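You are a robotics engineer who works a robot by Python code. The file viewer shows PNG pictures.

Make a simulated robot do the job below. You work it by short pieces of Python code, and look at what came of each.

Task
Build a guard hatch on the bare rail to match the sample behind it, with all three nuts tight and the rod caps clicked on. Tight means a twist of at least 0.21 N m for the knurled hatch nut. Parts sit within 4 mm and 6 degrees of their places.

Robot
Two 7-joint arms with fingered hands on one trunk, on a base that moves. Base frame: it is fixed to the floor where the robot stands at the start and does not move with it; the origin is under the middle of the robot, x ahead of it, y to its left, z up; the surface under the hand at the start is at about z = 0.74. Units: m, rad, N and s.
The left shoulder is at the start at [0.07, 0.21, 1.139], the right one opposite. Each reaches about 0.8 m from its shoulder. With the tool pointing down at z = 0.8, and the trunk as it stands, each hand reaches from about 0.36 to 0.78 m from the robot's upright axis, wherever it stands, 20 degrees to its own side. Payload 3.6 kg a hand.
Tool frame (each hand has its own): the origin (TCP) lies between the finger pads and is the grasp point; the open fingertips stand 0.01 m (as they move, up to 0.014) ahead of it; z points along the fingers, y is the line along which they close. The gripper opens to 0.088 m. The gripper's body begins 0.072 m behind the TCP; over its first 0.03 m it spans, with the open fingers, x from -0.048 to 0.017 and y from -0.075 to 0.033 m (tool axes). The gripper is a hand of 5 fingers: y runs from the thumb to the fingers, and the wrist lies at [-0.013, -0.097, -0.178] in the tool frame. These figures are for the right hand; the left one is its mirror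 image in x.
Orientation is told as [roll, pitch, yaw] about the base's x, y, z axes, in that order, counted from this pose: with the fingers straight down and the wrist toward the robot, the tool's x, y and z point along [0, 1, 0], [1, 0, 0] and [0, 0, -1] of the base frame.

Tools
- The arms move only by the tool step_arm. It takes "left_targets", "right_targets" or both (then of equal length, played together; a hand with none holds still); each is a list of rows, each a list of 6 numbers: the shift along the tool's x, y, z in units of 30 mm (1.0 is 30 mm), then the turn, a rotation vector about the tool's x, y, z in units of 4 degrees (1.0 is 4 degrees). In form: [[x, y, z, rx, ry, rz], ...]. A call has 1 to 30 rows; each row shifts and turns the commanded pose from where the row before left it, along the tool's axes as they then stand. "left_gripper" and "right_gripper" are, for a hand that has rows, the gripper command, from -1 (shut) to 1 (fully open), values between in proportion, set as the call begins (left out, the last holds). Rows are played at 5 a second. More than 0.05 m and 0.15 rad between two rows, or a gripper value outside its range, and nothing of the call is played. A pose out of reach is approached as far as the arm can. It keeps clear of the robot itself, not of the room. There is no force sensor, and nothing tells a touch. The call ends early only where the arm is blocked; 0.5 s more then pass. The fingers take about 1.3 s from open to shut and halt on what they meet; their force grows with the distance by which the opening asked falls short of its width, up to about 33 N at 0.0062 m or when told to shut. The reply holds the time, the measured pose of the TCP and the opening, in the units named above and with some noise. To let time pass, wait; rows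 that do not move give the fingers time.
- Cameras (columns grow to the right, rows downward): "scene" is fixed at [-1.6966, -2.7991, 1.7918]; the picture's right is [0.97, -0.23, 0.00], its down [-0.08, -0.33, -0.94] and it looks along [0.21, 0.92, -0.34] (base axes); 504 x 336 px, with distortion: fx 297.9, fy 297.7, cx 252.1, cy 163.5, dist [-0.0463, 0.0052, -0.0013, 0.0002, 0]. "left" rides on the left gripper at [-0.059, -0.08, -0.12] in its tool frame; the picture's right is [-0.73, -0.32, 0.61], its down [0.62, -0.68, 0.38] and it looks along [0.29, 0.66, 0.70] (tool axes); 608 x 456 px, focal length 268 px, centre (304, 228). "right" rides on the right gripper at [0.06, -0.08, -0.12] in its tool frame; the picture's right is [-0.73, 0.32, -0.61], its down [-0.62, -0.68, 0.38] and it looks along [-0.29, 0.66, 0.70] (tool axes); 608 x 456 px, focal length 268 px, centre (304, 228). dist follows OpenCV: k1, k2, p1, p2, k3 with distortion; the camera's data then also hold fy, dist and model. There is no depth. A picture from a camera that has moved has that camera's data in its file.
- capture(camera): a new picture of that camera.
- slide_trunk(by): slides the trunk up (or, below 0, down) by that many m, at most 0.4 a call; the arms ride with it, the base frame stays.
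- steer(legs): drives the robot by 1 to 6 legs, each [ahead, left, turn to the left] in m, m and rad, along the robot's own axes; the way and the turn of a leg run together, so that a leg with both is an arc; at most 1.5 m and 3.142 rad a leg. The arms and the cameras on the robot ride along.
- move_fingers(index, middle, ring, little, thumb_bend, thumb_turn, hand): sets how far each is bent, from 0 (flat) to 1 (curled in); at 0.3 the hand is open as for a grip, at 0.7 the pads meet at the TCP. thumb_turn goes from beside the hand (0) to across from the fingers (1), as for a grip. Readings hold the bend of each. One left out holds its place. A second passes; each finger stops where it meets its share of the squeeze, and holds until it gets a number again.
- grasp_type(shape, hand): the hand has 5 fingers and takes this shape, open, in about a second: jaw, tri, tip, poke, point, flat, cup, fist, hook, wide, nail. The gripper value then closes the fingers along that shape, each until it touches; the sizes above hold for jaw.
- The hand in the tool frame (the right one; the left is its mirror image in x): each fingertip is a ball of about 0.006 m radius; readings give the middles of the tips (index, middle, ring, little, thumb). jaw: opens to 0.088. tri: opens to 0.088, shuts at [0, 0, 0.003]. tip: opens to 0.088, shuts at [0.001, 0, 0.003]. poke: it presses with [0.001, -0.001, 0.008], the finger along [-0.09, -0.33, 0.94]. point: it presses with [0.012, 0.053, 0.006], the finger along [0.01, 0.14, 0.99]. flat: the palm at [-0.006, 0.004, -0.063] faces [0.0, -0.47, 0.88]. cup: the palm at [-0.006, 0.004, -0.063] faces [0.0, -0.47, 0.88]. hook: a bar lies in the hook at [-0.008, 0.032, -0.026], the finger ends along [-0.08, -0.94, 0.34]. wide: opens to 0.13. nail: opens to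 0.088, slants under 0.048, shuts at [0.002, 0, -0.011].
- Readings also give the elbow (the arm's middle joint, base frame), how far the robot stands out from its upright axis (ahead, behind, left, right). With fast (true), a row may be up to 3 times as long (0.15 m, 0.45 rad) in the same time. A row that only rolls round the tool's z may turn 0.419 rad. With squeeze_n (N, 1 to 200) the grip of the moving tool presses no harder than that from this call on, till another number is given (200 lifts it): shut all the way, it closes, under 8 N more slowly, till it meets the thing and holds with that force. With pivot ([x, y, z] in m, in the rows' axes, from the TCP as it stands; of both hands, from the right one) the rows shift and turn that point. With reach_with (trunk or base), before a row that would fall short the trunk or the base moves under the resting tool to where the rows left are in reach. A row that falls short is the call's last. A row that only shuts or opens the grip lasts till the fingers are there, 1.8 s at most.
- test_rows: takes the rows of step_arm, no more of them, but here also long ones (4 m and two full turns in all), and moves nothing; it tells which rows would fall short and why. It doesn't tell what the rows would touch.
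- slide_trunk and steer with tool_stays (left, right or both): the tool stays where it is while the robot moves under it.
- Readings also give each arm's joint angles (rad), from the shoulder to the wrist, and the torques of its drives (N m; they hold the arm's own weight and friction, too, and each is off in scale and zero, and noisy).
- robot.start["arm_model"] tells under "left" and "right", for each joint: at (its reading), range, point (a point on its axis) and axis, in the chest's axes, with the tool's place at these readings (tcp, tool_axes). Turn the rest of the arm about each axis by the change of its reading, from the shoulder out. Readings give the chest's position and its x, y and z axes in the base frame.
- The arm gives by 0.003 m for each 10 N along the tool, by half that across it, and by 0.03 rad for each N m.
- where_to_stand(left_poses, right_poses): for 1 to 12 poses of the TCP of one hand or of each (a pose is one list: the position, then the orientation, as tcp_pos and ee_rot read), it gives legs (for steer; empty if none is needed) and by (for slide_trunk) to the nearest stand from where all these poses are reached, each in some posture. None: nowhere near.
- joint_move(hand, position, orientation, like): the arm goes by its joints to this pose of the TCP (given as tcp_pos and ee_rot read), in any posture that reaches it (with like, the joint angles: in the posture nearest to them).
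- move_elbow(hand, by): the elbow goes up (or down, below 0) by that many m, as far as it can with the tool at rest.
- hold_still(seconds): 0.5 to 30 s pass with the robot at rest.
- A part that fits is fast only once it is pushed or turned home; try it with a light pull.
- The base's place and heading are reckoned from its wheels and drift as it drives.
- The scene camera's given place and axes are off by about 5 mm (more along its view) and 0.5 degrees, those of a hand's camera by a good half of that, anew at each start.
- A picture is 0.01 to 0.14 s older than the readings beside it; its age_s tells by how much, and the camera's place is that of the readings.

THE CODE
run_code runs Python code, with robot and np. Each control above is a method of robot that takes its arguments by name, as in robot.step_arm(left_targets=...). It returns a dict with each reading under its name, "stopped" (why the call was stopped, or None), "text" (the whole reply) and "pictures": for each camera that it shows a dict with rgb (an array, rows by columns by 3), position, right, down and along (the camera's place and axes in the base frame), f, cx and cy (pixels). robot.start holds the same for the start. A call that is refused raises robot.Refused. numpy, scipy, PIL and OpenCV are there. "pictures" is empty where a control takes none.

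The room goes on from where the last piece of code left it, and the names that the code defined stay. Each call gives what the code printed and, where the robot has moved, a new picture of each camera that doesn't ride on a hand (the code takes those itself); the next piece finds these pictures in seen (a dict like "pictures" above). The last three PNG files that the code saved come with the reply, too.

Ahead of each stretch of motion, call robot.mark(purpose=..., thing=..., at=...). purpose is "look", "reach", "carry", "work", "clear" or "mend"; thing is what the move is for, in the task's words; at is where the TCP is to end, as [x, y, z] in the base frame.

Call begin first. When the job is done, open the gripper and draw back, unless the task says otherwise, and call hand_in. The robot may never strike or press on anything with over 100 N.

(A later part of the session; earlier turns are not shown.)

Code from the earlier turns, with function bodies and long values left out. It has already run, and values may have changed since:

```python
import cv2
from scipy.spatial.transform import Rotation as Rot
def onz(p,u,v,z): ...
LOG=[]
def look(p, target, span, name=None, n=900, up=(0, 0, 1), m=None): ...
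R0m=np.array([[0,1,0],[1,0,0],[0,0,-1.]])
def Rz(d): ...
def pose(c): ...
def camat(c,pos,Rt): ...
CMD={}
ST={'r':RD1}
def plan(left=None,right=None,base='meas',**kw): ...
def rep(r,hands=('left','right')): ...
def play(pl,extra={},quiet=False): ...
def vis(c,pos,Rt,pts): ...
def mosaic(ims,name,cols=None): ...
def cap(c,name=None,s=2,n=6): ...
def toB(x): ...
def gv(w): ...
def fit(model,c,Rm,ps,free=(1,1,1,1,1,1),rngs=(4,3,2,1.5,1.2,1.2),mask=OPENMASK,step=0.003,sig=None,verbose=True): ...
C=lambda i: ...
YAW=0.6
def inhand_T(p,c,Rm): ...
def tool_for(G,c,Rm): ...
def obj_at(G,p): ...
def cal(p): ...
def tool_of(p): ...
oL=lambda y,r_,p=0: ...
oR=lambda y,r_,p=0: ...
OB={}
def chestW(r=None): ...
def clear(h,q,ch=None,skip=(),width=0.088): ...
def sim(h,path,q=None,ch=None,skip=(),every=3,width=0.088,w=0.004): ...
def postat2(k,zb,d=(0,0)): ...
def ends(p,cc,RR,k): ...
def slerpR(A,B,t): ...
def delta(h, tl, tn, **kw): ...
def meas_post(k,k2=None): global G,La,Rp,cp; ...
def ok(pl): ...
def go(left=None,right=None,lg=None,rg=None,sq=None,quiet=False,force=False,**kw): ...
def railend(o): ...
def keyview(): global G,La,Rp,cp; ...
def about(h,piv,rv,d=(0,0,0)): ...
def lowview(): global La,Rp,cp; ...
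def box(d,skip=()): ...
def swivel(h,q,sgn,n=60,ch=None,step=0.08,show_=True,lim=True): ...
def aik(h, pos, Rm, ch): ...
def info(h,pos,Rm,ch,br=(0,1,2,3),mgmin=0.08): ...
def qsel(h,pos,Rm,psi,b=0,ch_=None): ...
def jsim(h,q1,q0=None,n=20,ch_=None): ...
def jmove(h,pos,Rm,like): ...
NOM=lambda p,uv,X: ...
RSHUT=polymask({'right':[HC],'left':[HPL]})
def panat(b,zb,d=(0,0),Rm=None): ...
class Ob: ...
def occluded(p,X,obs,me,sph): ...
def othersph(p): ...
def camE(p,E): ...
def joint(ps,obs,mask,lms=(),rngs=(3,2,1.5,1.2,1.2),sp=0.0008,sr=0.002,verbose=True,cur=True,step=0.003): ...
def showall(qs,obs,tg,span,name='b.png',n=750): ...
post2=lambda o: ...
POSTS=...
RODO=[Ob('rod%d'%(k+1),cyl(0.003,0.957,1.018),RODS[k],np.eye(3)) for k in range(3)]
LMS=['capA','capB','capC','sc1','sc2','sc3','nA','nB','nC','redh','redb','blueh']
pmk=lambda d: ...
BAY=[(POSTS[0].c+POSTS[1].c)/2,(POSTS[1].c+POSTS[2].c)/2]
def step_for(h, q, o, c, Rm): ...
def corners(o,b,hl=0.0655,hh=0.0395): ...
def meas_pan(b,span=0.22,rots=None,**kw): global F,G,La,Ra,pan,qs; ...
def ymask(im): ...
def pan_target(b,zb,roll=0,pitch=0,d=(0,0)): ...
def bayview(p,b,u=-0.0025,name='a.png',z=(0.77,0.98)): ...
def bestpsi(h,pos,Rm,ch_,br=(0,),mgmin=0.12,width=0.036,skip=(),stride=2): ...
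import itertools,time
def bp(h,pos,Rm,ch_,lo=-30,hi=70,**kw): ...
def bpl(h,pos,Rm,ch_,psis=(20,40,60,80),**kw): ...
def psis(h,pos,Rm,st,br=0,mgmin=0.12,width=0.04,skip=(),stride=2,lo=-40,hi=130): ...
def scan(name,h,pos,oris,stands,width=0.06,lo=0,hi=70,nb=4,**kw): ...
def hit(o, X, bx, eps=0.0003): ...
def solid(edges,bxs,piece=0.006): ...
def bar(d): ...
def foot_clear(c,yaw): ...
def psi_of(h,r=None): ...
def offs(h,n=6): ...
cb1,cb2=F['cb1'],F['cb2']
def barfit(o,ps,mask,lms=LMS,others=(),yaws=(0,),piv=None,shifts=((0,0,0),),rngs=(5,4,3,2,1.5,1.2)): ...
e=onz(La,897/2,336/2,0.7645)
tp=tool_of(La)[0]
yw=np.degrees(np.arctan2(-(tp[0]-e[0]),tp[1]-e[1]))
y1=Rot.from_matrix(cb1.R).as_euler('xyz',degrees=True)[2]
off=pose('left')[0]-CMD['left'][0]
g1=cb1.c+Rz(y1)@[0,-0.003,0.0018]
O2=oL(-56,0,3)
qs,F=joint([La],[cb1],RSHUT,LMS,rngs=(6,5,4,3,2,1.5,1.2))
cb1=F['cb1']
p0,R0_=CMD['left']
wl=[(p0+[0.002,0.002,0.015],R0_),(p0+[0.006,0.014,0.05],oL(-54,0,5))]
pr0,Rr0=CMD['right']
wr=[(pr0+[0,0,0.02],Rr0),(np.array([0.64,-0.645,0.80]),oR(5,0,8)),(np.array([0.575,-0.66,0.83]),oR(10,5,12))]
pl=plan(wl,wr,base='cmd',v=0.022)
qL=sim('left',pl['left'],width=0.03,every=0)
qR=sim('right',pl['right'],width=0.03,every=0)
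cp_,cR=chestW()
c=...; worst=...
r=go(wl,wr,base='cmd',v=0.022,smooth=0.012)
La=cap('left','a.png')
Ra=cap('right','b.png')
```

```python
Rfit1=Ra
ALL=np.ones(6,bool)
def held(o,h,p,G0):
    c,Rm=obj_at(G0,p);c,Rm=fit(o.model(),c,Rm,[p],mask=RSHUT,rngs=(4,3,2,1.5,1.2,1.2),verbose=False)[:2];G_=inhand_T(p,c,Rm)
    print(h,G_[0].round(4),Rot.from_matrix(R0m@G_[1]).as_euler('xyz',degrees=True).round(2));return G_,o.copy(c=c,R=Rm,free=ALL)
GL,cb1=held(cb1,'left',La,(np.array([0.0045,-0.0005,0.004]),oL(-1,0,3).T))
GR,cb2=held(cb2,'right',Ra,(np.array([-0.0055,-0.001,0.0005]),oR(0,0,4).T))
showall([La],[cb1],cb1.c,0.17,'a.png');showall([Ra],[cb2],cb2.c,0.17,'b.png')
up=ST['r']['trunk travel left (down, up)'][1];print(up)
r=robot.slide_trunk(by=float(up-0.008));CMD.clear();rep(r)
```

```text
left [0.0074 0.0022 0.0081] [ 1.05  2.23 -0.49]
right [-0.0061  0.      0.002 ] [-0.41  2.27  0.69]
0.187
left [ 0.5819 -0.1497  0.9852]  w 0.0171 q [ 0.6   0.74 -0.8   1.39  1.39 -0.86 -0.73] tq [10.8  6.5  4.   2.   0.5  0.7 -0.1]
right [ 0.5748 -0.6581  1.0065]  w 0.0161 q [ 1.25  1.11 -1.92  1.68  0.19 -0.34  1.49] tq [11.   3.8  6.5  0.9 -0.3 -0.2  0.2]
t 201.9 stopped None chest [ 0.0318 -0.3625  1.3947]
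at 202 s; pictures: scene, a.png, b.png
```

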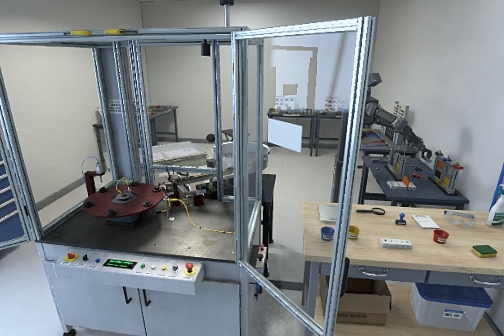

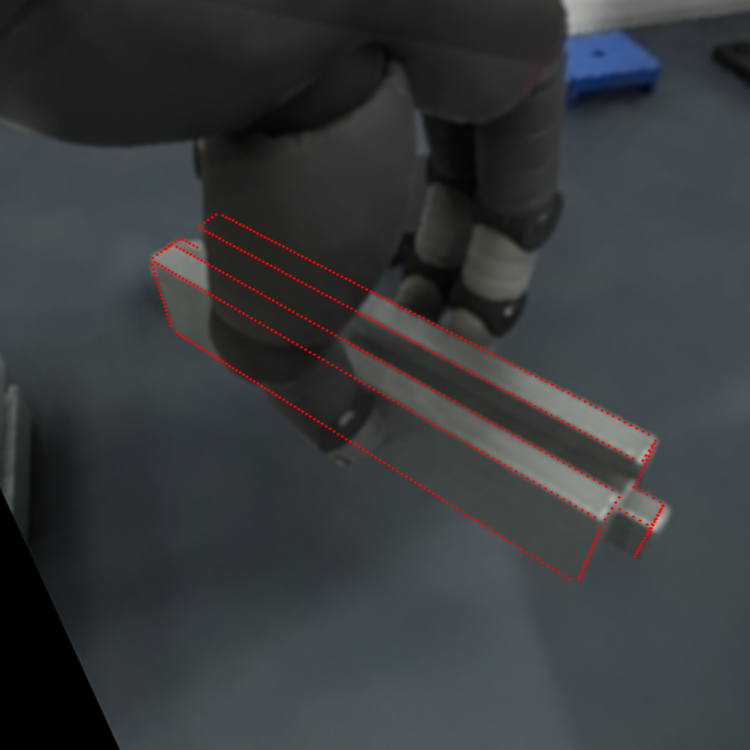

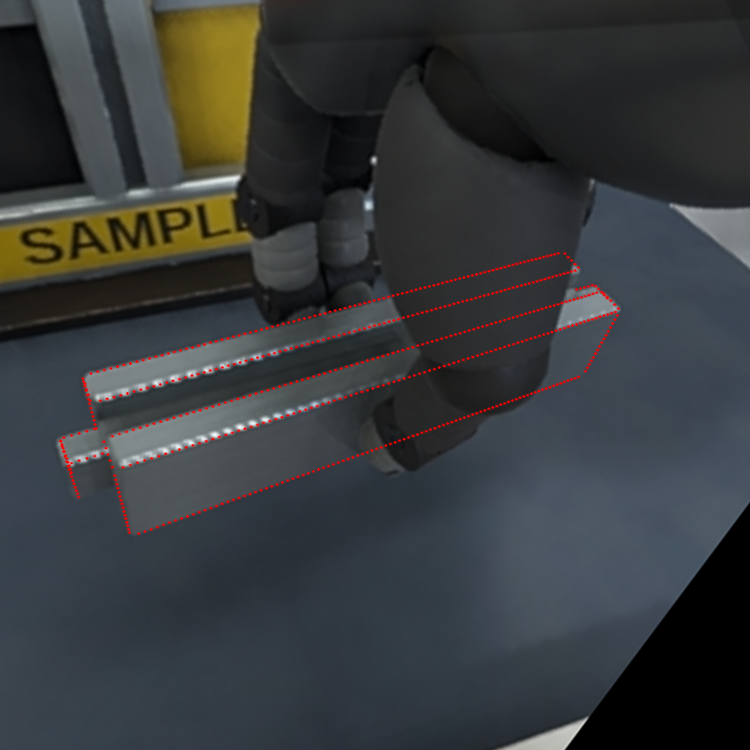

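```python
GL=(np.array([0.0062,0.001,0.0065]),GL[1])
def bar_target(b,zb,roll=0,pitch=0,d=(0,0)):
    Rm=Rz(YAW)@Rot.from_euler('xy',[roll,pitch],degrees=True).as_matrix();return np.array([BAY[b][0]+d[0],BAY[b][1]+d[1],zb+0.012]),Rm
print(BAY)
bl,br=list(BAY.keys())[:2] if isinstance(BAY,dict) else (0,1)
c,Rm=bar_target(bl,0.9565,0,-3);hl=tool_for(GL,c,Rm);print(hl[0],info('left',hl[0],hl[1],chestW()[0],br=(0,)))
pts={'p1':(0.445,-0.205,0.9485),'p2':(0.446,-0.325,0.9485),'p2r':(0.446,-0.365,0.9485),'lo':(0.446,-0.265,0.87),'p3':(0.447,-0.485,0.9485)}
for pos,oo in(((0.52,-0.53,1.03),(10,40,10)),((0.53,-0.50,1.02),(20,45,10)),((0.53,-0.55,1.02),(35,40,0)),((0.54,-0.50,1.02),(0,45,0)),((0.53,-0.47,1.04),(0,40,5))):
    print(pos,oo,camat('right',pos,oR(*oo))['position'].round(3),info('right',np.array(pos),oR(*oo),chestW()[0],br=(0,)));vis('right',np.array(pos),oR(*oo),pts)
```

```text
[array([ 0.4449, -0.2649,  0.8685]), array([ 0.4461, -0.4249,  0.8685])]
[ 0.4434 -0.271   0.975 ]  b0 psi -28..119 best -12 m0.28
(0.52, -0.53, 1.03) (10, 40, 10) [ 0.427 -0.579  1.145]  b0 psi 0..128 best 56 m0.75
right {'p1': 'out(-31,256)', 'p2': 'ok(33,308)', 'p2r': 'ok(59,330)', 'lo': 'ok(44,329)', 'p3': 'ok(168,418)'}
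(0.53, -0.5, 1.02) (20, 45, 10) [ 0.451 -0.575  1.132]  b0 psi 8..132 best 72 m0.87
right {'p1': 'ok(48,250)', 'p2': 'ok(86,303)', 'p2r': 'ok(103,328)', 'lo': 'ok(102,322)', 'p3': 'ok(185,443)'}
(0.53, -0.55, 1.02) (35, 40, 0) [ 0.484 -0.621  1.151]  b0 psi 40..112 best 88 m0.59
right {'p1': 'ok(100,165)', 'p2': 'ok(119,214)', 'p2r': 'ok(127,235)', 'lo': 'ok(137,231)', 'p3': 'ok(162,327)'}
(0.54, -0.5, 1.02) (0, 45, 0) [ 0.461 -0.543  1.148]  b0 psi -8..128 best 56 m0.79
right {'p1': 'out(-60,341)', 'p2': 'ok(33,388)', 'p2r': 'ok(71,409)', 'lo': 'ok(56,391)', 'p3': 'out(225,487)'}
(0.53, -0.47, 1.04) (0, 40, 5) [ 0.44  -0.502  1.164]  b0 psi -20..116 best 44 m0.63
right {'p1': 'out(-55,341)', 'p2': 'ok(57,396)', 'p2r': 'ok(102,419)', 'lo': 'ok(58,400)', 'p3': 'out(269,500)'}
at 202 s; pictures: none, as the robot has not moved
```

```python
def heldclear(path,G_,dims,skip=('table',),sub=3):
    P=np.array(list(itertools.product(*[np.linspace(-d/2,d/2,max(2,int(d/0.012)+1)) for d in dims])));w={}
    pp=[(a[0]+(b[0]-a[0])*t,slerpR(a[1],b[1],t)) for a,b in zip(path[:-1],path[1:]) for t in np.arange(sub)/sub]+[path[-1]]
    for i,(p,Rt) in enumerate(pp):
        X=p+Rt@G_[0]+P@(Rt@G_[1]).T
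        for n,(c,d,Q) in OB.items():
            if n in skip: continue
            e=np.abs((X-c)@Q)-d;dd=(np.linalg.norm(np.maximum(e,0),axis=1)+np.minimum(e.max(1),0)).min()
            if dd<w.get(n,(1,))[0]: w[n]=(round(float(dd),4),i/sub)
    print('held',sorted([(v,k) for k,v in w.items()])[:4])
BBOX=(0.023,0.132,0.024)
wl=[((0.545,-0.235,0.997),oL(-22,0,7)),((0.505,-0.271,0.992),hl[1]),((0.46,-0.271,0.985),hl[1],0.02),(hl[0]+[0,0,0.002],hl[1],0.012)]
wr=[((0.54,-0.52,1.02),oR(28,42,5))]
pl=plan(wl,wr,v=0.03,smooth=0.015);sim('left',pl['left'],width=0.025,every=3);sim('right',pl['right'],width=0.025,every=0);heldclear(pl['left'],GL,BBOX);heldclear(pl['right'],GR,BBOX);print(ok(pl))
```

```text
0 [ 0.582 -0.15   0.985] q [ 0.61  0.74 -0.81  1.38  1.39 -0.86 -0.73] err 0.000 elbow [0.26 0.04 1.21] (0.094, 'rod1', 'cam')
3 [ 0.565 -0.189  0.991] q [ 0.52  0.75 -0.83  1.63  0.93 -0.76 -0.09] err 0.000 elbow [0.24 0.04 1.2 ] (0.064, 'rod1', 'cam')
6 [ 0.541 -0.238  0.996] q [ 0.36  0.6  -0.76  1.84  0.32 -0.99  0.52] err 0.000 elbow [0.21 0.01 1.15] (0.056, 'rod1', 'palm')
9 [ 0.507 -0.268  0.992] q [ 0.24  0.41 -0.75  1.93 -0.06 -1.29  0.85] err 0.000 elbow [ 0.19 -0.04  1.12] (0.061, 'rod1', 'palm')
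12 [ 0.457 -0.271  0.983] q [ 0.11  0.43 -0.77  2.05 -0.18 -1.32  0.92] err 0.000 elbow [ 0.15 -0.04  1.11] (0.043, 'rod1', 'kn')
14 [ 0.443 -0.271  0.977] q [ 0.07  0.44 -0.78  2.07 -0.21 -1.31  0.93] err 0.000 elbow [ 0.14 -0.04  1.11] (0.038, 'rod1', 'kn')
worst [((0.038, 'kn', 14), 'rod1'), ((0.049, 'fing', 14), 'post2'), ((0.056, 'th', 11), 'rod2'), ((0.057, 'fing', 14), 'post1')]
worst [((0.069, 'thumb', 14), 'rod3'), ((0.084, 'thumb', 14), 'post3'), ((0.129, 'fing', 0), 'sampletop'), ((0.156, 'fing', 0), 'sample')]
held [((0.0099, 14.0), 'post1'), ((0.0099, 14.0), 'post2'), ((0.0105, 12.333333333333334), 'rod2'), ((0.0106, 12.333333333333334), 'rod1')]
held [((0.0593, 12.0), 'rod3'), ((0.0823, 14.0), 'post3'), ((0.1275, 0.0), 'sampletop'), ((0.1428, 14.0), 'rod2')]
True
at 202 s; pictures: scene
```

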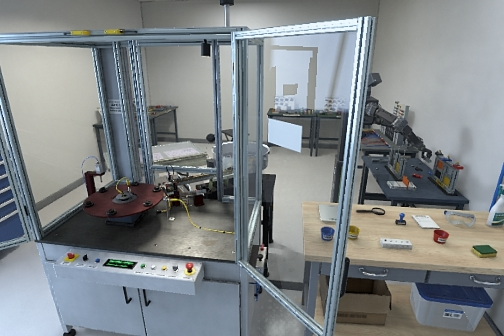

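```python
robot.mark(purpose='carry',thing='crossbar',at=toB(hl[0]))
r=play(pl)
BO=(0.0226,0.1315,0.024)
def meas_bar(h,b,o,G_,other=None,span=0.2,dims=False,**kw):
    global Ra,La,qs,F
    Ra=cap('right');La=cap('left');ps=[La,Ra] if h=='left' else [Ra,La]
    c,Rm=obj_at(G_,ps[0]);o=o.copy(c=c,R=Rm,free=ALL,sig=np.array((.003,.003,.003,.04,.04,.04)),occ=(0.0226,0.118,0.024),dsig=np.array((.001,.001,.001,.001)) if dims else None)
    ex=[]
    if other is not None:
        c,Rm=obj_at(other[1],ps[1]);ex=[other[0].copy(c=c,R=Rm,free=np.zeros(6,bool),occ=(0.028,0.138,0.03),w=0.001,dsig=None)]
    qs,F=joint(ps,POSTS+RODO+[o]+ex,RSHUT,LMS,**kw);o=F[o.name];G_=inhand_T(qs[0],o.c,o.R)
    print('G',G_[0].round(4),Rot.from_matrix(R0m@G_[1]).as_euler('xyz',degrees=True).round(2))
    pa,pb=F['post%d'%(b+1)],F['post%d'%(b+2)];L_=o.dims[1]/2;out=[]
    for nm,p,s in(('left',pa,1),('right',pb,-1)):
        e=o.c+o.R@[0,s*L_,-0.012];t=o.c+o.R@[0,s*0.063,-0.006];sl=p.c+p.R@[0,-s*0.0165,0];f=p.c+p.R@[0,-s*0.02,0]
        gap=s*((f-e)@Rz(YAW)[:,1]);du=(t-sl)@Rz(YAW)[:,0];out.append((gap,du));print('  %s end: gap %.1f mm, tongue du %.1f mm, body bottom z %.4f'%(nm,gap*1e3,du*1e3,e[2]))
    showall(qs,[x for x in F.values() if x.w>0.01],o.c,span)
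    return o,G_,out
cb1,GL,out=meas_bar('left',0,cb1,GL,(cb2,GR),dims=True)
```

```text
left [ 0.4418 -0.2718  0.9765]  err mm [-1.6 -0.8 -0.5] deg [-0.16 -0.24 -0.18] w 0.0164 q [ 0.03  0.42 -0.74  2.08 -0.22 -1.3   0.9 ] tq [ 4.6  2.5  1.8  4.1 -0.3  0.7 -0. ]
right [ 0.5405 -0.5218  1.022 ]  err mm [ 0.5 -1.8  2. ] deg [ 0.1  -0.53  0.09] w 0.0154 q [ 1.46  0.8  -2.31  1.42  0.4   0.49  1.76] tq [12.7  0.7  5.6 -0.4  0.3  0.3  0.2]
t 205.4 stopped None chest [ 0.0312 -0.3627  1.3953]
E mm/mrad [[-0.9, -0.9, 0.4, 0.2, -1.3, -0.5], [-0.6, -0.8, 0.6, -0.7, 0.2, -1.0]] lm [(0, 'capB'), (0, 'redh'), (0, 'blueh'), (1, 'capA'), (1, 'capB'), (1, 'sc1'), (1, 'sc2'), (1, 'nA'), (1, 'nC')]
  post1 [ 0.4443 -0.1855  0.8685] rpy [0.   0.   0.33] n [112, 98]
  post2 [ 0.4457 -0.3444  0.8685] rpy [0. 0. 2.] n [186, 214]
  post3 [ 0.4469 -0.5054  0.8685] rpy [0.   0.   0.13] n [0, 106]
  cb1 [ 0.4428 -0.2667  0.9721] rpy [-1.18 -3.39  1.39] dims [ 22.4 117.   22.9 131.5] n [212, 187]
G [ 0.0048 -0.0006  0.0052] [0.09 2.12 0.42]
  left end: gap 2.9 mm, tongue du -2.7 mm, body bottom z 0.9589
  right end: gap -1.0 mm, tongue du -0.5 mm, body bottom z 0.9613
at 205 s; pictures: scene, b.png
```

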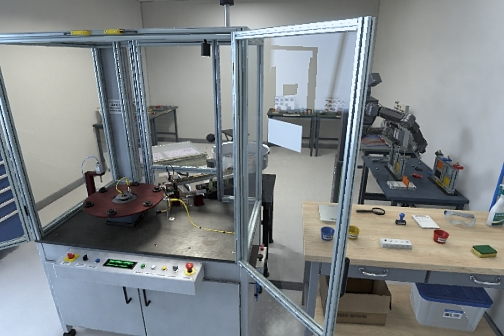

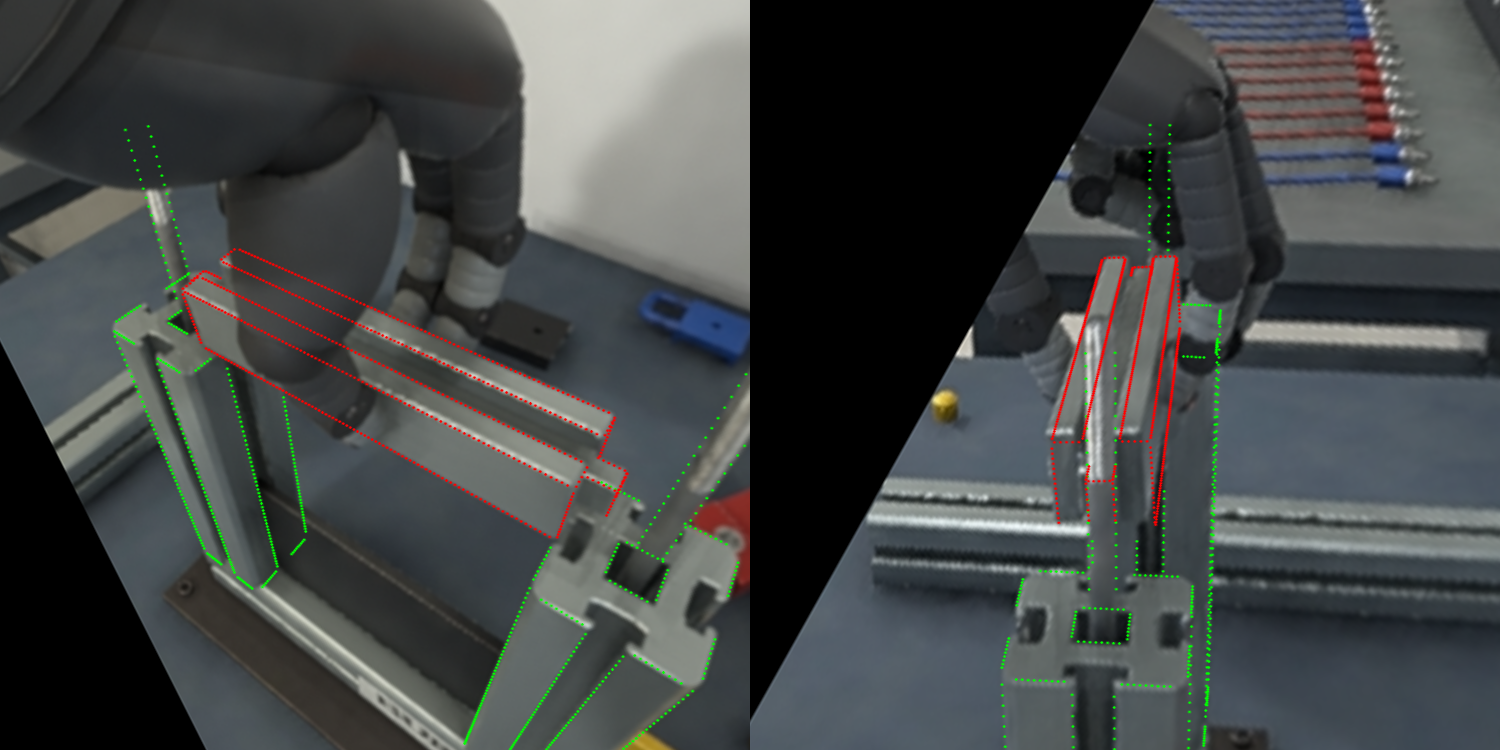

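```python
def bar_fix(h,o,out,zb,roll=0,pitch=-2,gain=1.0):
    (gl,dl),(gr,dr)=out;Y=Rz(YAW);e=Rot.from_matrix(o.R).as_euler('xyz',degrees=True)
    yaw=e[2]+gain*np.degrees((dl-dr)/0.126);Rm=Rz(yaw)@Rot.from_euler('xy',[roll,pitch],degrees=True).as_matrix()
    t=o.c+o.R@[0,0,-0.006]+gain*(Y[:,0]*-(dl+dr)/2+Y[:,1]*(gl-gr)/2);t[2]=zb+0.006;c=t+Rm@[0,0,0.006]
    w=step_for(h,qs[0],o,c,Rm);print('step mm',np.round((w[0]-CMD[h][0])*1e3,1),np.degrees(Rot.from_matrix(w[1]@CMD[h][1].T).as_rotvec()).round(2));return w
cb1=cb1.copy(dims=np.array((0.0225,0.1175,0.024,0.1315)),dsig=None)
w=bar_fix('left',cb1,out,0.9518,0,-3)
r=go([w],None,base='cmd',n=3)
cb1,GL,out=meas_bar('left',0,cb1,GL,(cb2,GR))
```

```text
step mm [ 1.6  1.7 -8.4] [ 1.18  0.41 -0.93]
left [ 0.4436 -0.2703  0.9681]  err mm [-1.4 -1.  -0.5] deg [-0.51 -0.38 -0.14] w 0.0165 q [ 0.04  0.43 -0.75  2.05 -0.22 -1.27  0.89] tq [ 4.9  1.3  1.9  4.  -0.2  0.5 -0.1]
t 206.6 stopped None chest [ 0.0312 -0.3627  1.3953]
E mm/mrad [[-1.3, -0.5, 0.1, 1.1, -0.8, 0.1], [-0.3, -0.8, 0.4, -0.6, 0.3, -0.4]] lm [(0, 'capA'), (0, 'capB'), (0, 'nB'), (0, 'redh'), (0, 'blueh'), (1, 'capA'), (1, 'capB'), (1, 'sc1'), (1, 'sc2'), (1, 'nA'), (1, 'nC')]
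  post1 [ 0.4442 -0.1857  0.8685] rpy [0.   0.   0.24] n [116, 80]
  post2 [ 0.4458 -0.3445  0.8685] rpy [0.   0.   1.92] n [178, 211]
  post3 [ 0.4469 -0.5056  0.8685] rpy [ 0.    0.   -0.05] n [0, 112]
  cb1 [ 0.444  -0.2649  0.9637] rpy [-2.47 -2.68  0.17] dims [ 22.5 117.5  24.  131.5] n [190, 209]
G [ 0.0047 -0.001   0.0055] [-2.05  2.58  0.22]
  left end: gap 1.1 mm, tongue du -0.0 mm, body bottom z 0.9492
  right end: gap 0.4 mm, tongue du -0.9 mm, body bottom z 0.9542
at 207 s; pictures: scene, b.png
```

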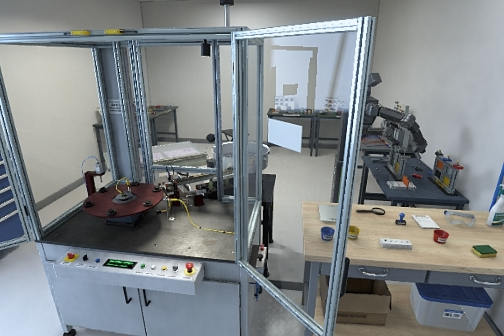

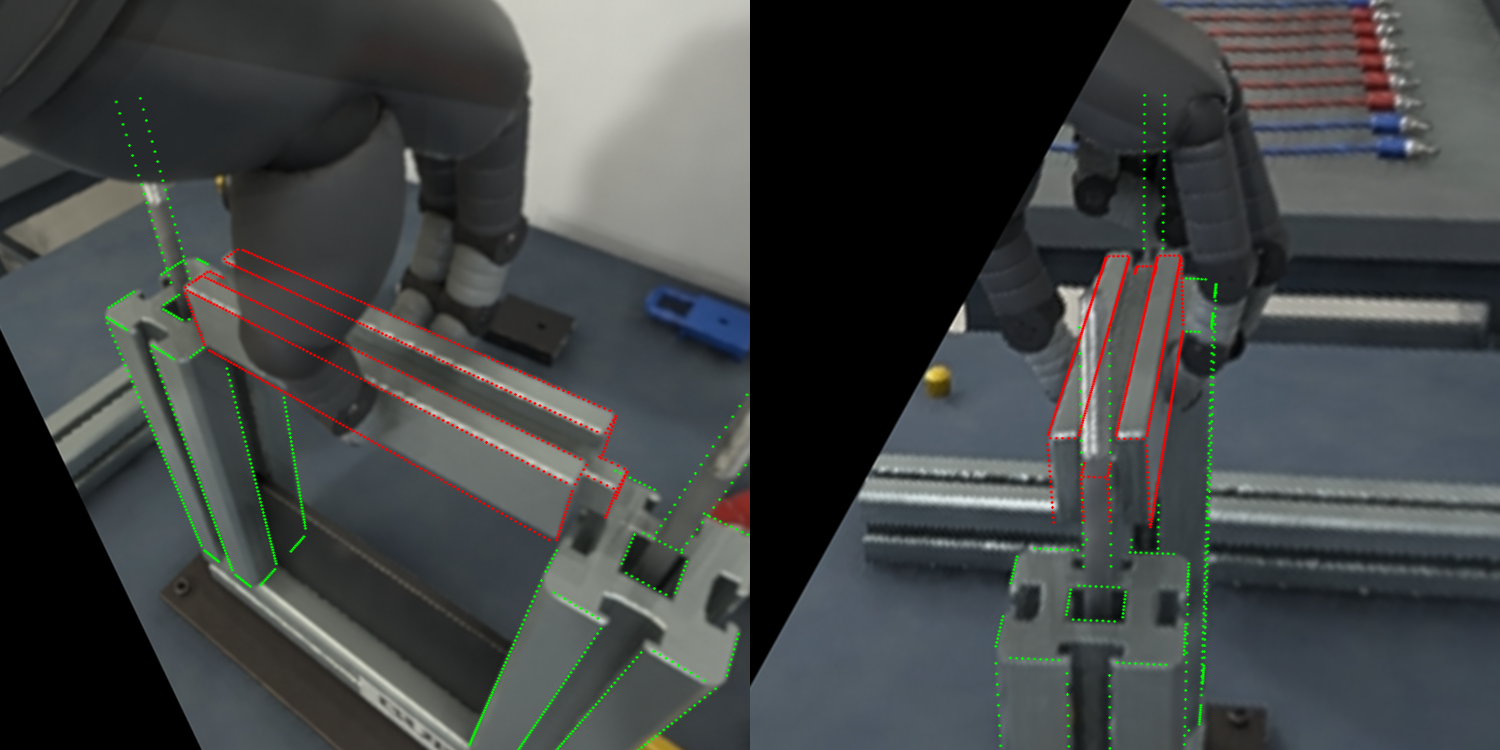

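```python
print(len(LOG),[x['cam'] if isinstance(x,dict) else type(x) for x in LOG[-8:]])
ls=[C(i) for i in range(len(LOG)-8,len(LOG))];ls=[p for p in ls if p['cam']=='left'][-3:]
def crop(p,x0,y0,w,h,s): return cv2.resize(np.asarray(p['rgb']).astype(np.uint8)[y0:y0+h,x0:x0+w],None,fx=s,fy=s,interpolation=cv2.INTER_CUBIC)
ims=[crop(p,215,315,60,50,9) for p in ls]+[crop(p,350,200,60,50,9) for p in ls]
for im in ims:
    for x in range(0,540,45):
        for y in range(0,450,45): cv2.drawMarker(im,(x,y),(0,255,0),0,3)
mosaic(ims,'a.png',len(ls))
```

```text
108 ['right', 'left', 'left', 'right', 'right', 'left', 'right', 'left']
at 207 s; pictures: a.png
```

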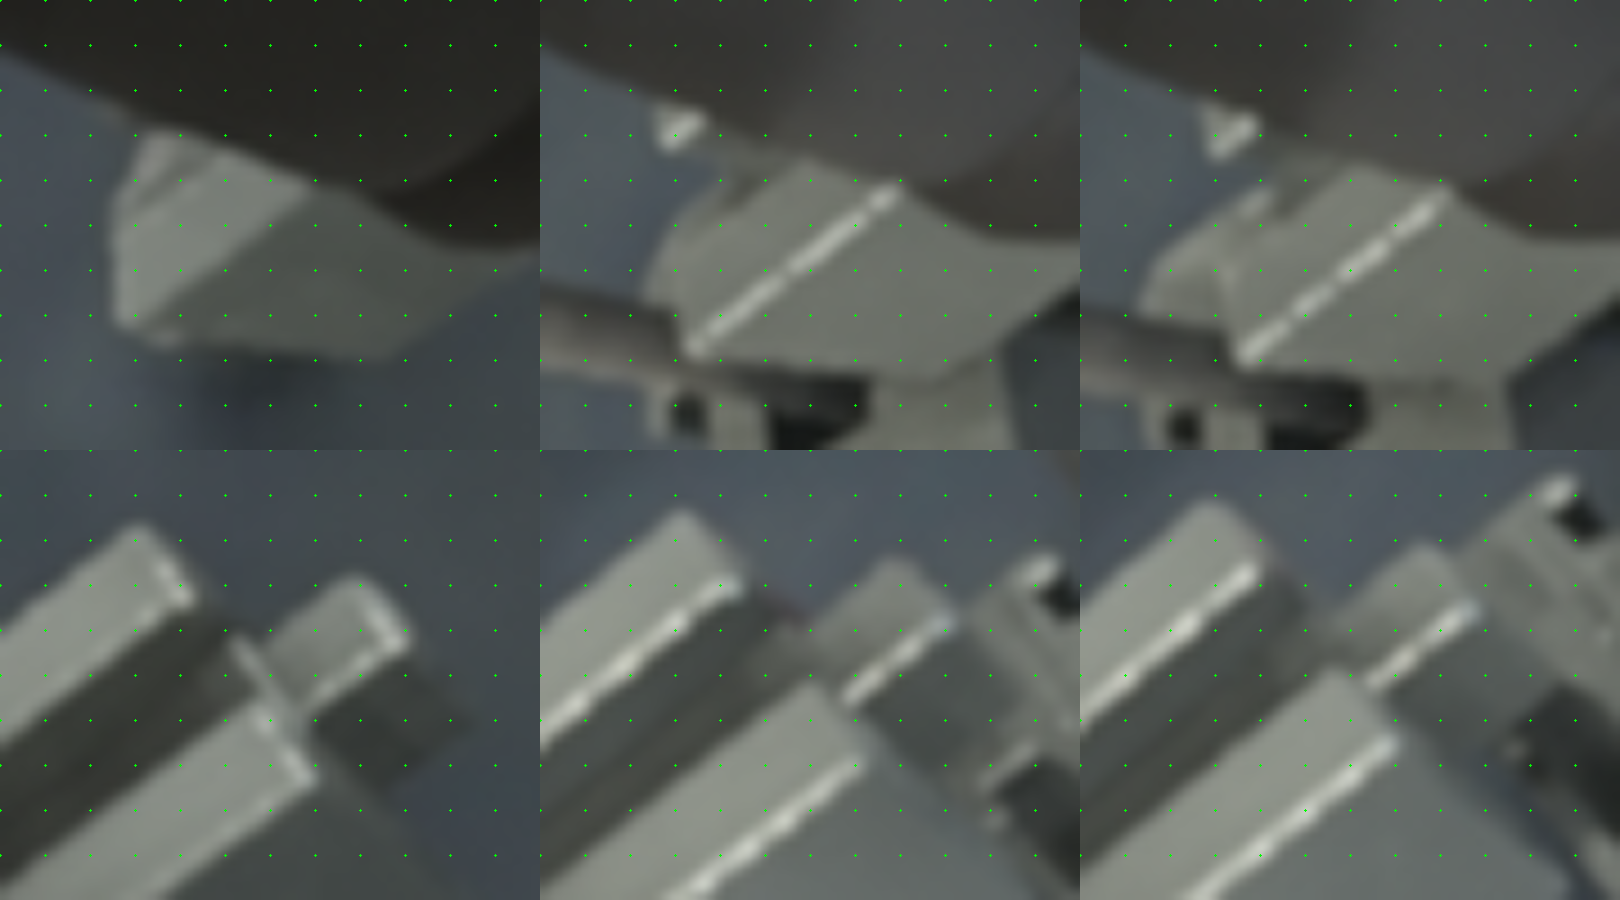

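```python
robot.mark(purpose='carry',thing='crossbar',at=toB([0.4455,-0.27,0.955]))
w1=bar_fix('left',cb1,out,0.9495,-0.5,-2.5);w2=bar_fix('left',cb1,out,0.9380,0.3,-2.5)
r=go([w1,w2],None,base='cmd',v=0.004,w=0.025,smooth=0,ease=False)
cb1,GL,out=meas_bar('left',0,cb1,GL,(cb2,GR),rngs=(4,3,2,1.5,1.2,1.2))
```

```text
step mm [ 0.5 -0.1 -2.4] [1.97 0.19 0.47]
step mm [  0.5  -0.2 -13.9] [2.77 0.2  0.51]
left [ 0.4451 -0.2695  0.9556]  err mm [-0.5 -0.   0.9] deg [-0.3   0.04 -0.36] w 0.017 q [ 0.05  0.4  -0.77  2.   -0.26 -1.29  0.88] tq [ 4.9  1.2  1.7  3.5 -0.2  0.4 -0. ]
t 208.3 stopped None chest [ 0.0311 -0.3629  1.3953]
E mm/mrad [[-0.1, -0.7, -0.1, -1.8, -0.7, -2.1], [-0.4, -0.8, 0.4, -0.4, 0.5, -0.1]] lm [(0, 'capB'), (0, 'redh'), (0, 'blueh'), (1, 'capA'), (1, 'capB'), (1, 'sc1'), (1, 'sc2'), (1, 'nA'), (1, 'nC')]
  post1 [ 0.4443 -0.1857  0.8685] rpy [0.   0.   0.24] n [109, 78]
  post2 [ 0.4458 -0.3445  0.8685] rpy [0.   0.   1.89] n [199, 210]
  post3 [ 0.4469 -0.5055  0.8685] rpy [0.   0.   0.14] n [0, 112]
  cb1 [ 0.4441 -0.2644  0.9513] rpy [ 6.13 -3.41  1.15] dims [ 22.5 117.5  24.  131.5] n [157, 195]
G [ 0.0051 -0.0016  0.0047] [3.66 1.21 0.89]
  left end: gap -1.0 mm, tongue du -1.6 mm, body bottom z 0.9457
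  right end: gap 2.9 mm, tongue du 0.8 mm, body bottom z 0.9332
at 208 s; pictures: scene, b.png
```

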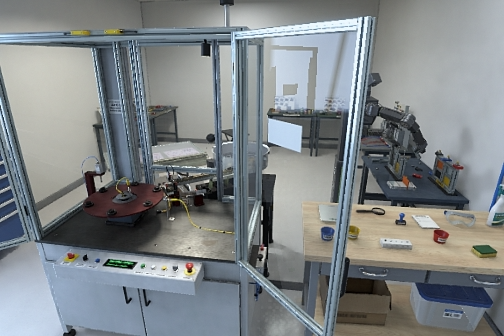

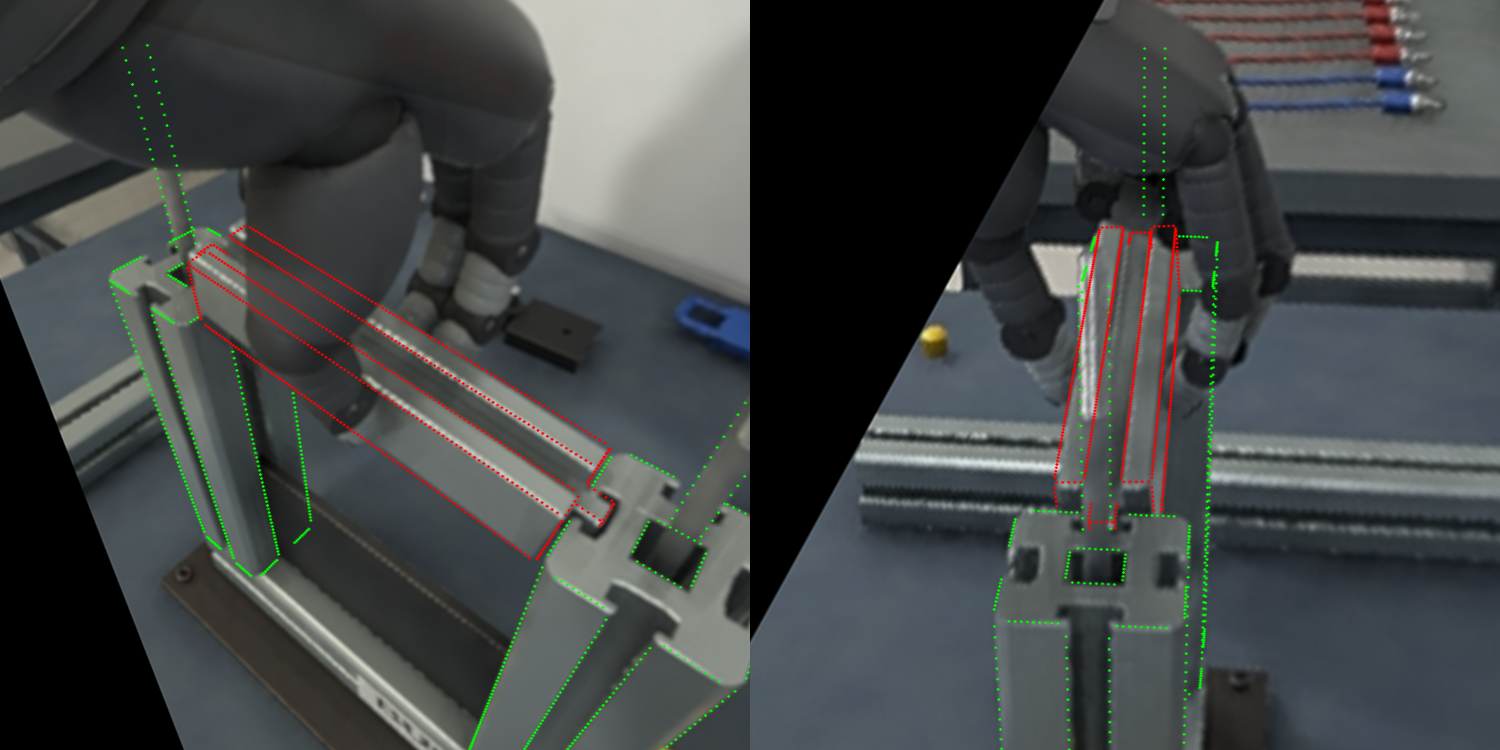

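```python
def refit(o,ps,ex=(),**kw):
    o=o.copy(sig=np.array((.003,.003,.003,.06,.06,.06)));return joint(ps,POSTS+RODO+[o]+list(ex),RSHUT,LMS,**kw)
for dr in(0,1.5,-1.5):
    o=cb1.copy(R=Rot.from_euler('x',dr,degrees=True).as_matrix()@cb1.R);q_,F_=refit(o,[La,Ra],rngs=(2,1.5,1.2,1.2,1.2));o=F_['cb1']
    print([np.round(o.c+o.R@[0,s*0.05875,-0.012],4) for s in(1,-1)])
tg=np.array([0.4443,-0.205,0.955])
mosaic([look(qs[0],tg,0.06,n=700,up=(1e-3,0,1))['rgb'],look(qs[1],tg,0.06,n=700,up=(1e-3,0,1))['rgb']],'a.png')
showall(q_,list(F_.values()),tg,0.06,'b.png',n=700)
showall(q_,list(F_.values()),np.array([0.4458,-0.325,0.95]),0.06,'c.png',n=700)
```

```text
E mm/mrad [[-0.1, -0.6, -0.1, -1.1, -0.7, -1.6], [-0.3, -0.9, 0.4, -0.4, 0.1, -0.5]] lm [(0, 'capB'), (0, 'redh'), (0, 'blueh'), (1, 'capA'), (1, 'capB'), (1, 'sc1'), (1, 'sc2'), (1, 'nA'), (1, 'nC')]
  post1 [ 0.4444 -0.1856  0.8685] rpy [0.   0.   0.13] n [109, 69]
  post2 [ 0.4457 -0.3445  0.8685] rpy [0.   0.   1.84] n [199, 211]
  post3 [ 0.4469 -0.5055  0.8685] rpy [0.   0.   0.17] n [0, 112]
  cb1 [ 0.4438 -0.2644  0.9515] rpy [ 6.31 -3.41  1.41] dims [ 22.5 117.5  24.  131.5] n [144, 197]
[array([ 0.4427, -0.2047,  0.946 ]), array([ 0.4463, -0.3215,  0.9331])]
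E mm/mrad [[-0.0, -0.5, -0.2, -1.0, -1.1, -1.8], [-0.4, -0.9, 0.4, -0.5, 0.4, 0.2]] lm [(0, 'capB'), (0, 'redh'), (0, 'blueh'), (1, 'capA'), (1, 'capB'), (1, 'sc1'), (1, 'sc2'), (1, 'nA'), (1, 'nC')]
  post1 [ 0.4444 -0.1856  0.8685] rpy [0.   0.   0.15] n [108, 74]
  post2 [ 0.4458 -0.3445  0.8685] rpy [0.   0.   1.86] n [200, 212]
  post3 [ 0.4469 -0.5054  0.8685] rpy [0.   0.   0.14] n [0, 111]
  cb1 [ 0.444 -0.264  0.952] rpy [ 8.65 -2.19  1.3 ] dims [ 22.5 117.5  24.  131.5] n [179, 187]
[array([ 0.4427, -0.2042,  0.9489]), array([ 0.446 , -0.3203,  0.9313])]
E mm/mrad [[-0.0, -0.6, -0.1, -1.2, -0.7, -1.7], [-0.3, -0.9, 0.4, -0.4, 0.1, -0.4]] lm [(0, 'capB'), (0, 'redh'), (0, 'blueh'), (1, 'capA'), (1, 'capB'), (1, 'sc1'), (1, 'sc2'), (1, 'nA'), (1, 'nC')]
  post1 [ 0.4444 -0.1857  0.8685] rpy [0.   0.   0.12] n [109, 70]
  post2 [ 0.4458 -0.3445  0.8685] rpy [0.   0.   1.86] n [199, 211]
  post3 [ 0.4469 -0.5055  0.8685] rpy [0.   0.   0.16] n [0, 112]
  cb1 [ 0.4439 -0.2644  0.9515] rpy [ 6.22 -3.39  1.4 ] dims [ 22.5 117.5  24.  131.5] n [143, 195]
[array([ 0.4427, -0.2047,  0.9459]), array([ 0.4463, -0.3215,  0.9332])]
at 208 s; pictures: a.png, b.png, c.png
```

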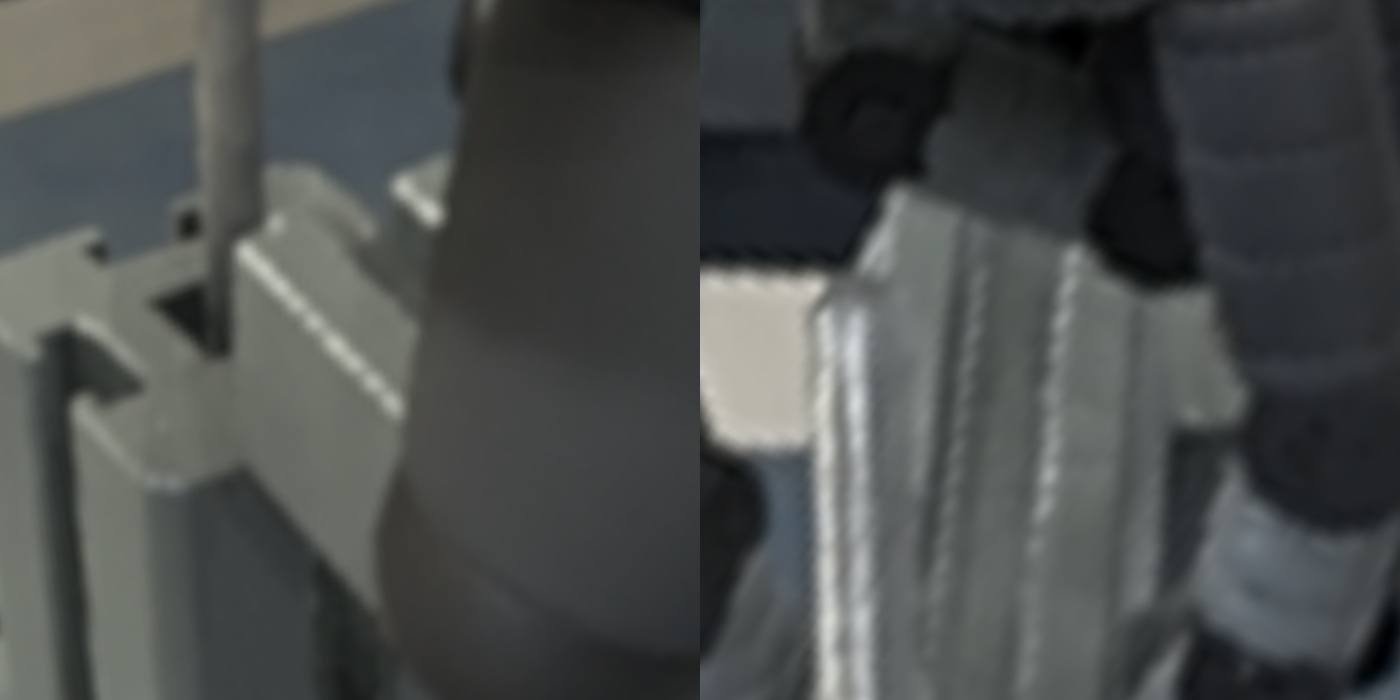

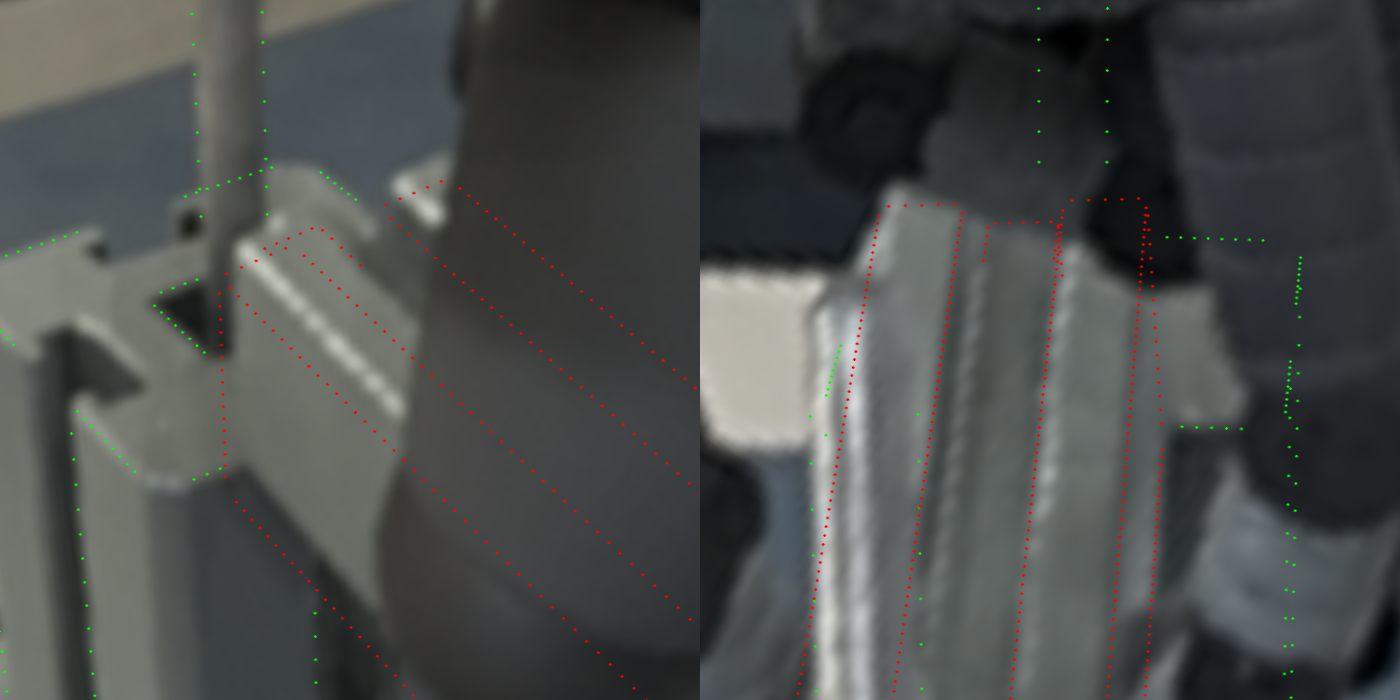

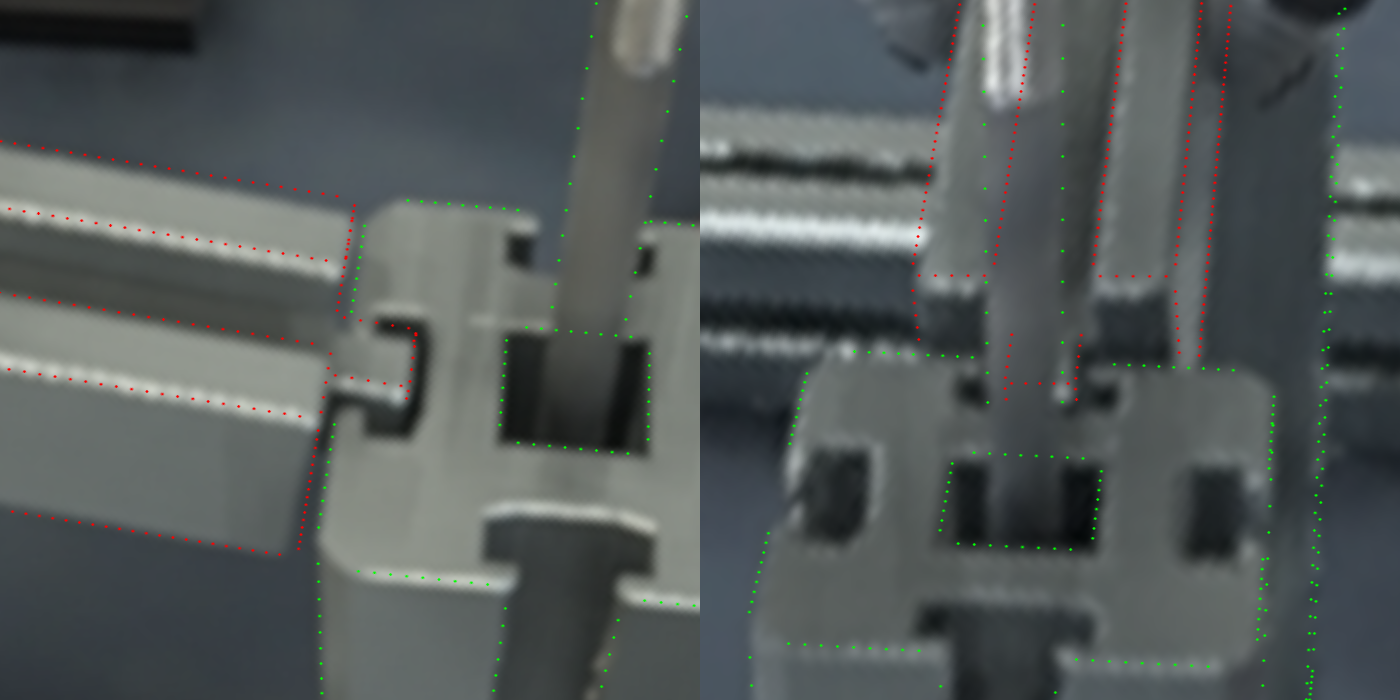

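```python
def ends(o,F,b):
    pa,pb=F['post%d'%(b+1)],F['post%d'%(b+2)];L_=o.dims[1]/2;out=[]
    for nm,p,s in(('left',pa,1),('right',pb,-1)):
        e=o.c+o.R@[0,s*L_,-0.012];t=o.c+o.R@[0,s*0.063,-0.006];sl=p.c+p.R@[0,-s*0.0165,0];f=p.c+p.R@[0,-s*0.02,0]
        gap=s*((f-e)@Rz(YAW)[:,1]);du=(t-sl)@Rz(YAW)[:,0];out.append((gap,du));print('  %s end: gap %.1f mm, tongue du %.1f mm, body bottom z %.4f'%(nm,gap*1e3,du*1e3,e[2]))
    return out
o=cb1.copy(R=Rot.from_euler('x',2,degrees=True).as_matrix()@cb1.R);qs,F=refit(o,[La,Ra],rngs=(2,1.5,1.2,1.2,1.2));cb1=F['cb1'];GL=inhand_T(qs[0],cb1.c,cb1.R);out=ends(cb1,F,0)
robot.mark(purpose='mend',thing='crossbar',at=toB([0.4455,-0.271,0.962]))
# target: tilt +2.5 deg, left corner 1 mm over the post top, right end touching post 2
Rm=Rz(0.55)@Rot.from_euler('xy',[2.5,-2.5],degrees=True).as_matrix();p2=F['post2']
er=np.array([0.4457-0.0002,p2.c[1]+0.02+0.0001,0.9450]);c=er+Rm@[0,0.05875,0.012]
w=step_for('left',qs[0],cb1,c,Rm);print((w[0]-CMD['left'][0]).round(4))
r=go([w],None,base='cmd',n=5)
cb1,GL,out=meas_bar('left',0,cb1,GL,(cb2,GR),rngs=(4,3,2,1.5,1.2,1.2),span=0.16)
```

```text
E mm/mrad [[-0.0, -0.5, -0.2, -1.0, -1.1, -1.9], [-0.4, -0.8, 0.4, -0.5, 0.4, 0.2]] lm [(0, 'capB'), (0, 'redh'), (0, 'blueh'), (1, 'capA'), (1, 'capB'), (1, 'sc1'), (1, 'sc2'), (1, 'nA'), (1, 'nC')]
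  post1 [ 0.4444 -0.1856  0.8685] rpy [0.   0.   0.15] n [108, 74]
  post2 [ 0.4458 -0.3445  0.8685] rpy [0.   0.   1.86] n [200, 211]
  post3 [ 0.4469 -0.5054  0.8685] rpy [0.   0.   0.14] n [0, 111]
  cb1 [ 0.444  -0.264   0.9519] rpy [ 8.66 -2.19  1.3 ] dims [ 22.5 117.5  24.  131.5] n [179, 186]
  left end: gap -1.5 mm, tongue du -2.0 mm, body bottom z 0.9489
  right end: gap 4.2 mm, tongue du 0.7 mm, body bottom z 0.9313
[ 0.0002 -0.0017  0.0082]
left [ 0.4455 -0.2709  0.9627]  err mm [-0.3  0.2 -0.2] deg [-0.19 -0.45 -0.22] w 0.0168 q [ 0.02  0.44 -0.73  2.04 -0.18 -1.2   0.91] tq [ 5.4  2.4  2.   4.1 -0.1  0.8 -0.1]
t 209.9 stopped None chest [ 0.0312 -0.3627  1.3953]
E mm/mrad [[-0.7, -0.6, -0.3, -0.3, 1.6, -1.7], [-0.4, -0.8, 0.5, -0.5, 0.1, -0.0]] lm [(0, 'capB'), (0, 'redh'), (0, 'blueh'), (1, 'capA'), (1, 'capB'), (1, 'sc1'), (1, 'sc2'), (1, 'nA'), (1, 'nC')]
  post1 [ 0.4445 -0.1854  0.8685] rpy [ 0.    0.   -0.01] n [120, 77]
  post2 [ 0.4457 -0.3447  0.8685] rpy [0.   0.   2.28] n [175, 211]
  post3 [ 0.4469 -0.5054  0.8685] rpy [0.   0.   0.08] n [0, 111]
  cb1 [ 0.4449 -0.2662  0.9584] rpy [-1.21 -3.29  0.9 ] dims [ 22.5 117.5  24.  131.5] n [197, 226]
G [ 0.0052 -0.0013  0.0045] [2.51 2.06 1.3 ]
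  left end: gap 2.3 mm, tongue du -0.2 mm, body bottom z 0.9452
  right end: gap -0.4 mm, tongue du 1.1 mm, body bottom z 0.9477
at 210 s; pictures: scene, b.png
```

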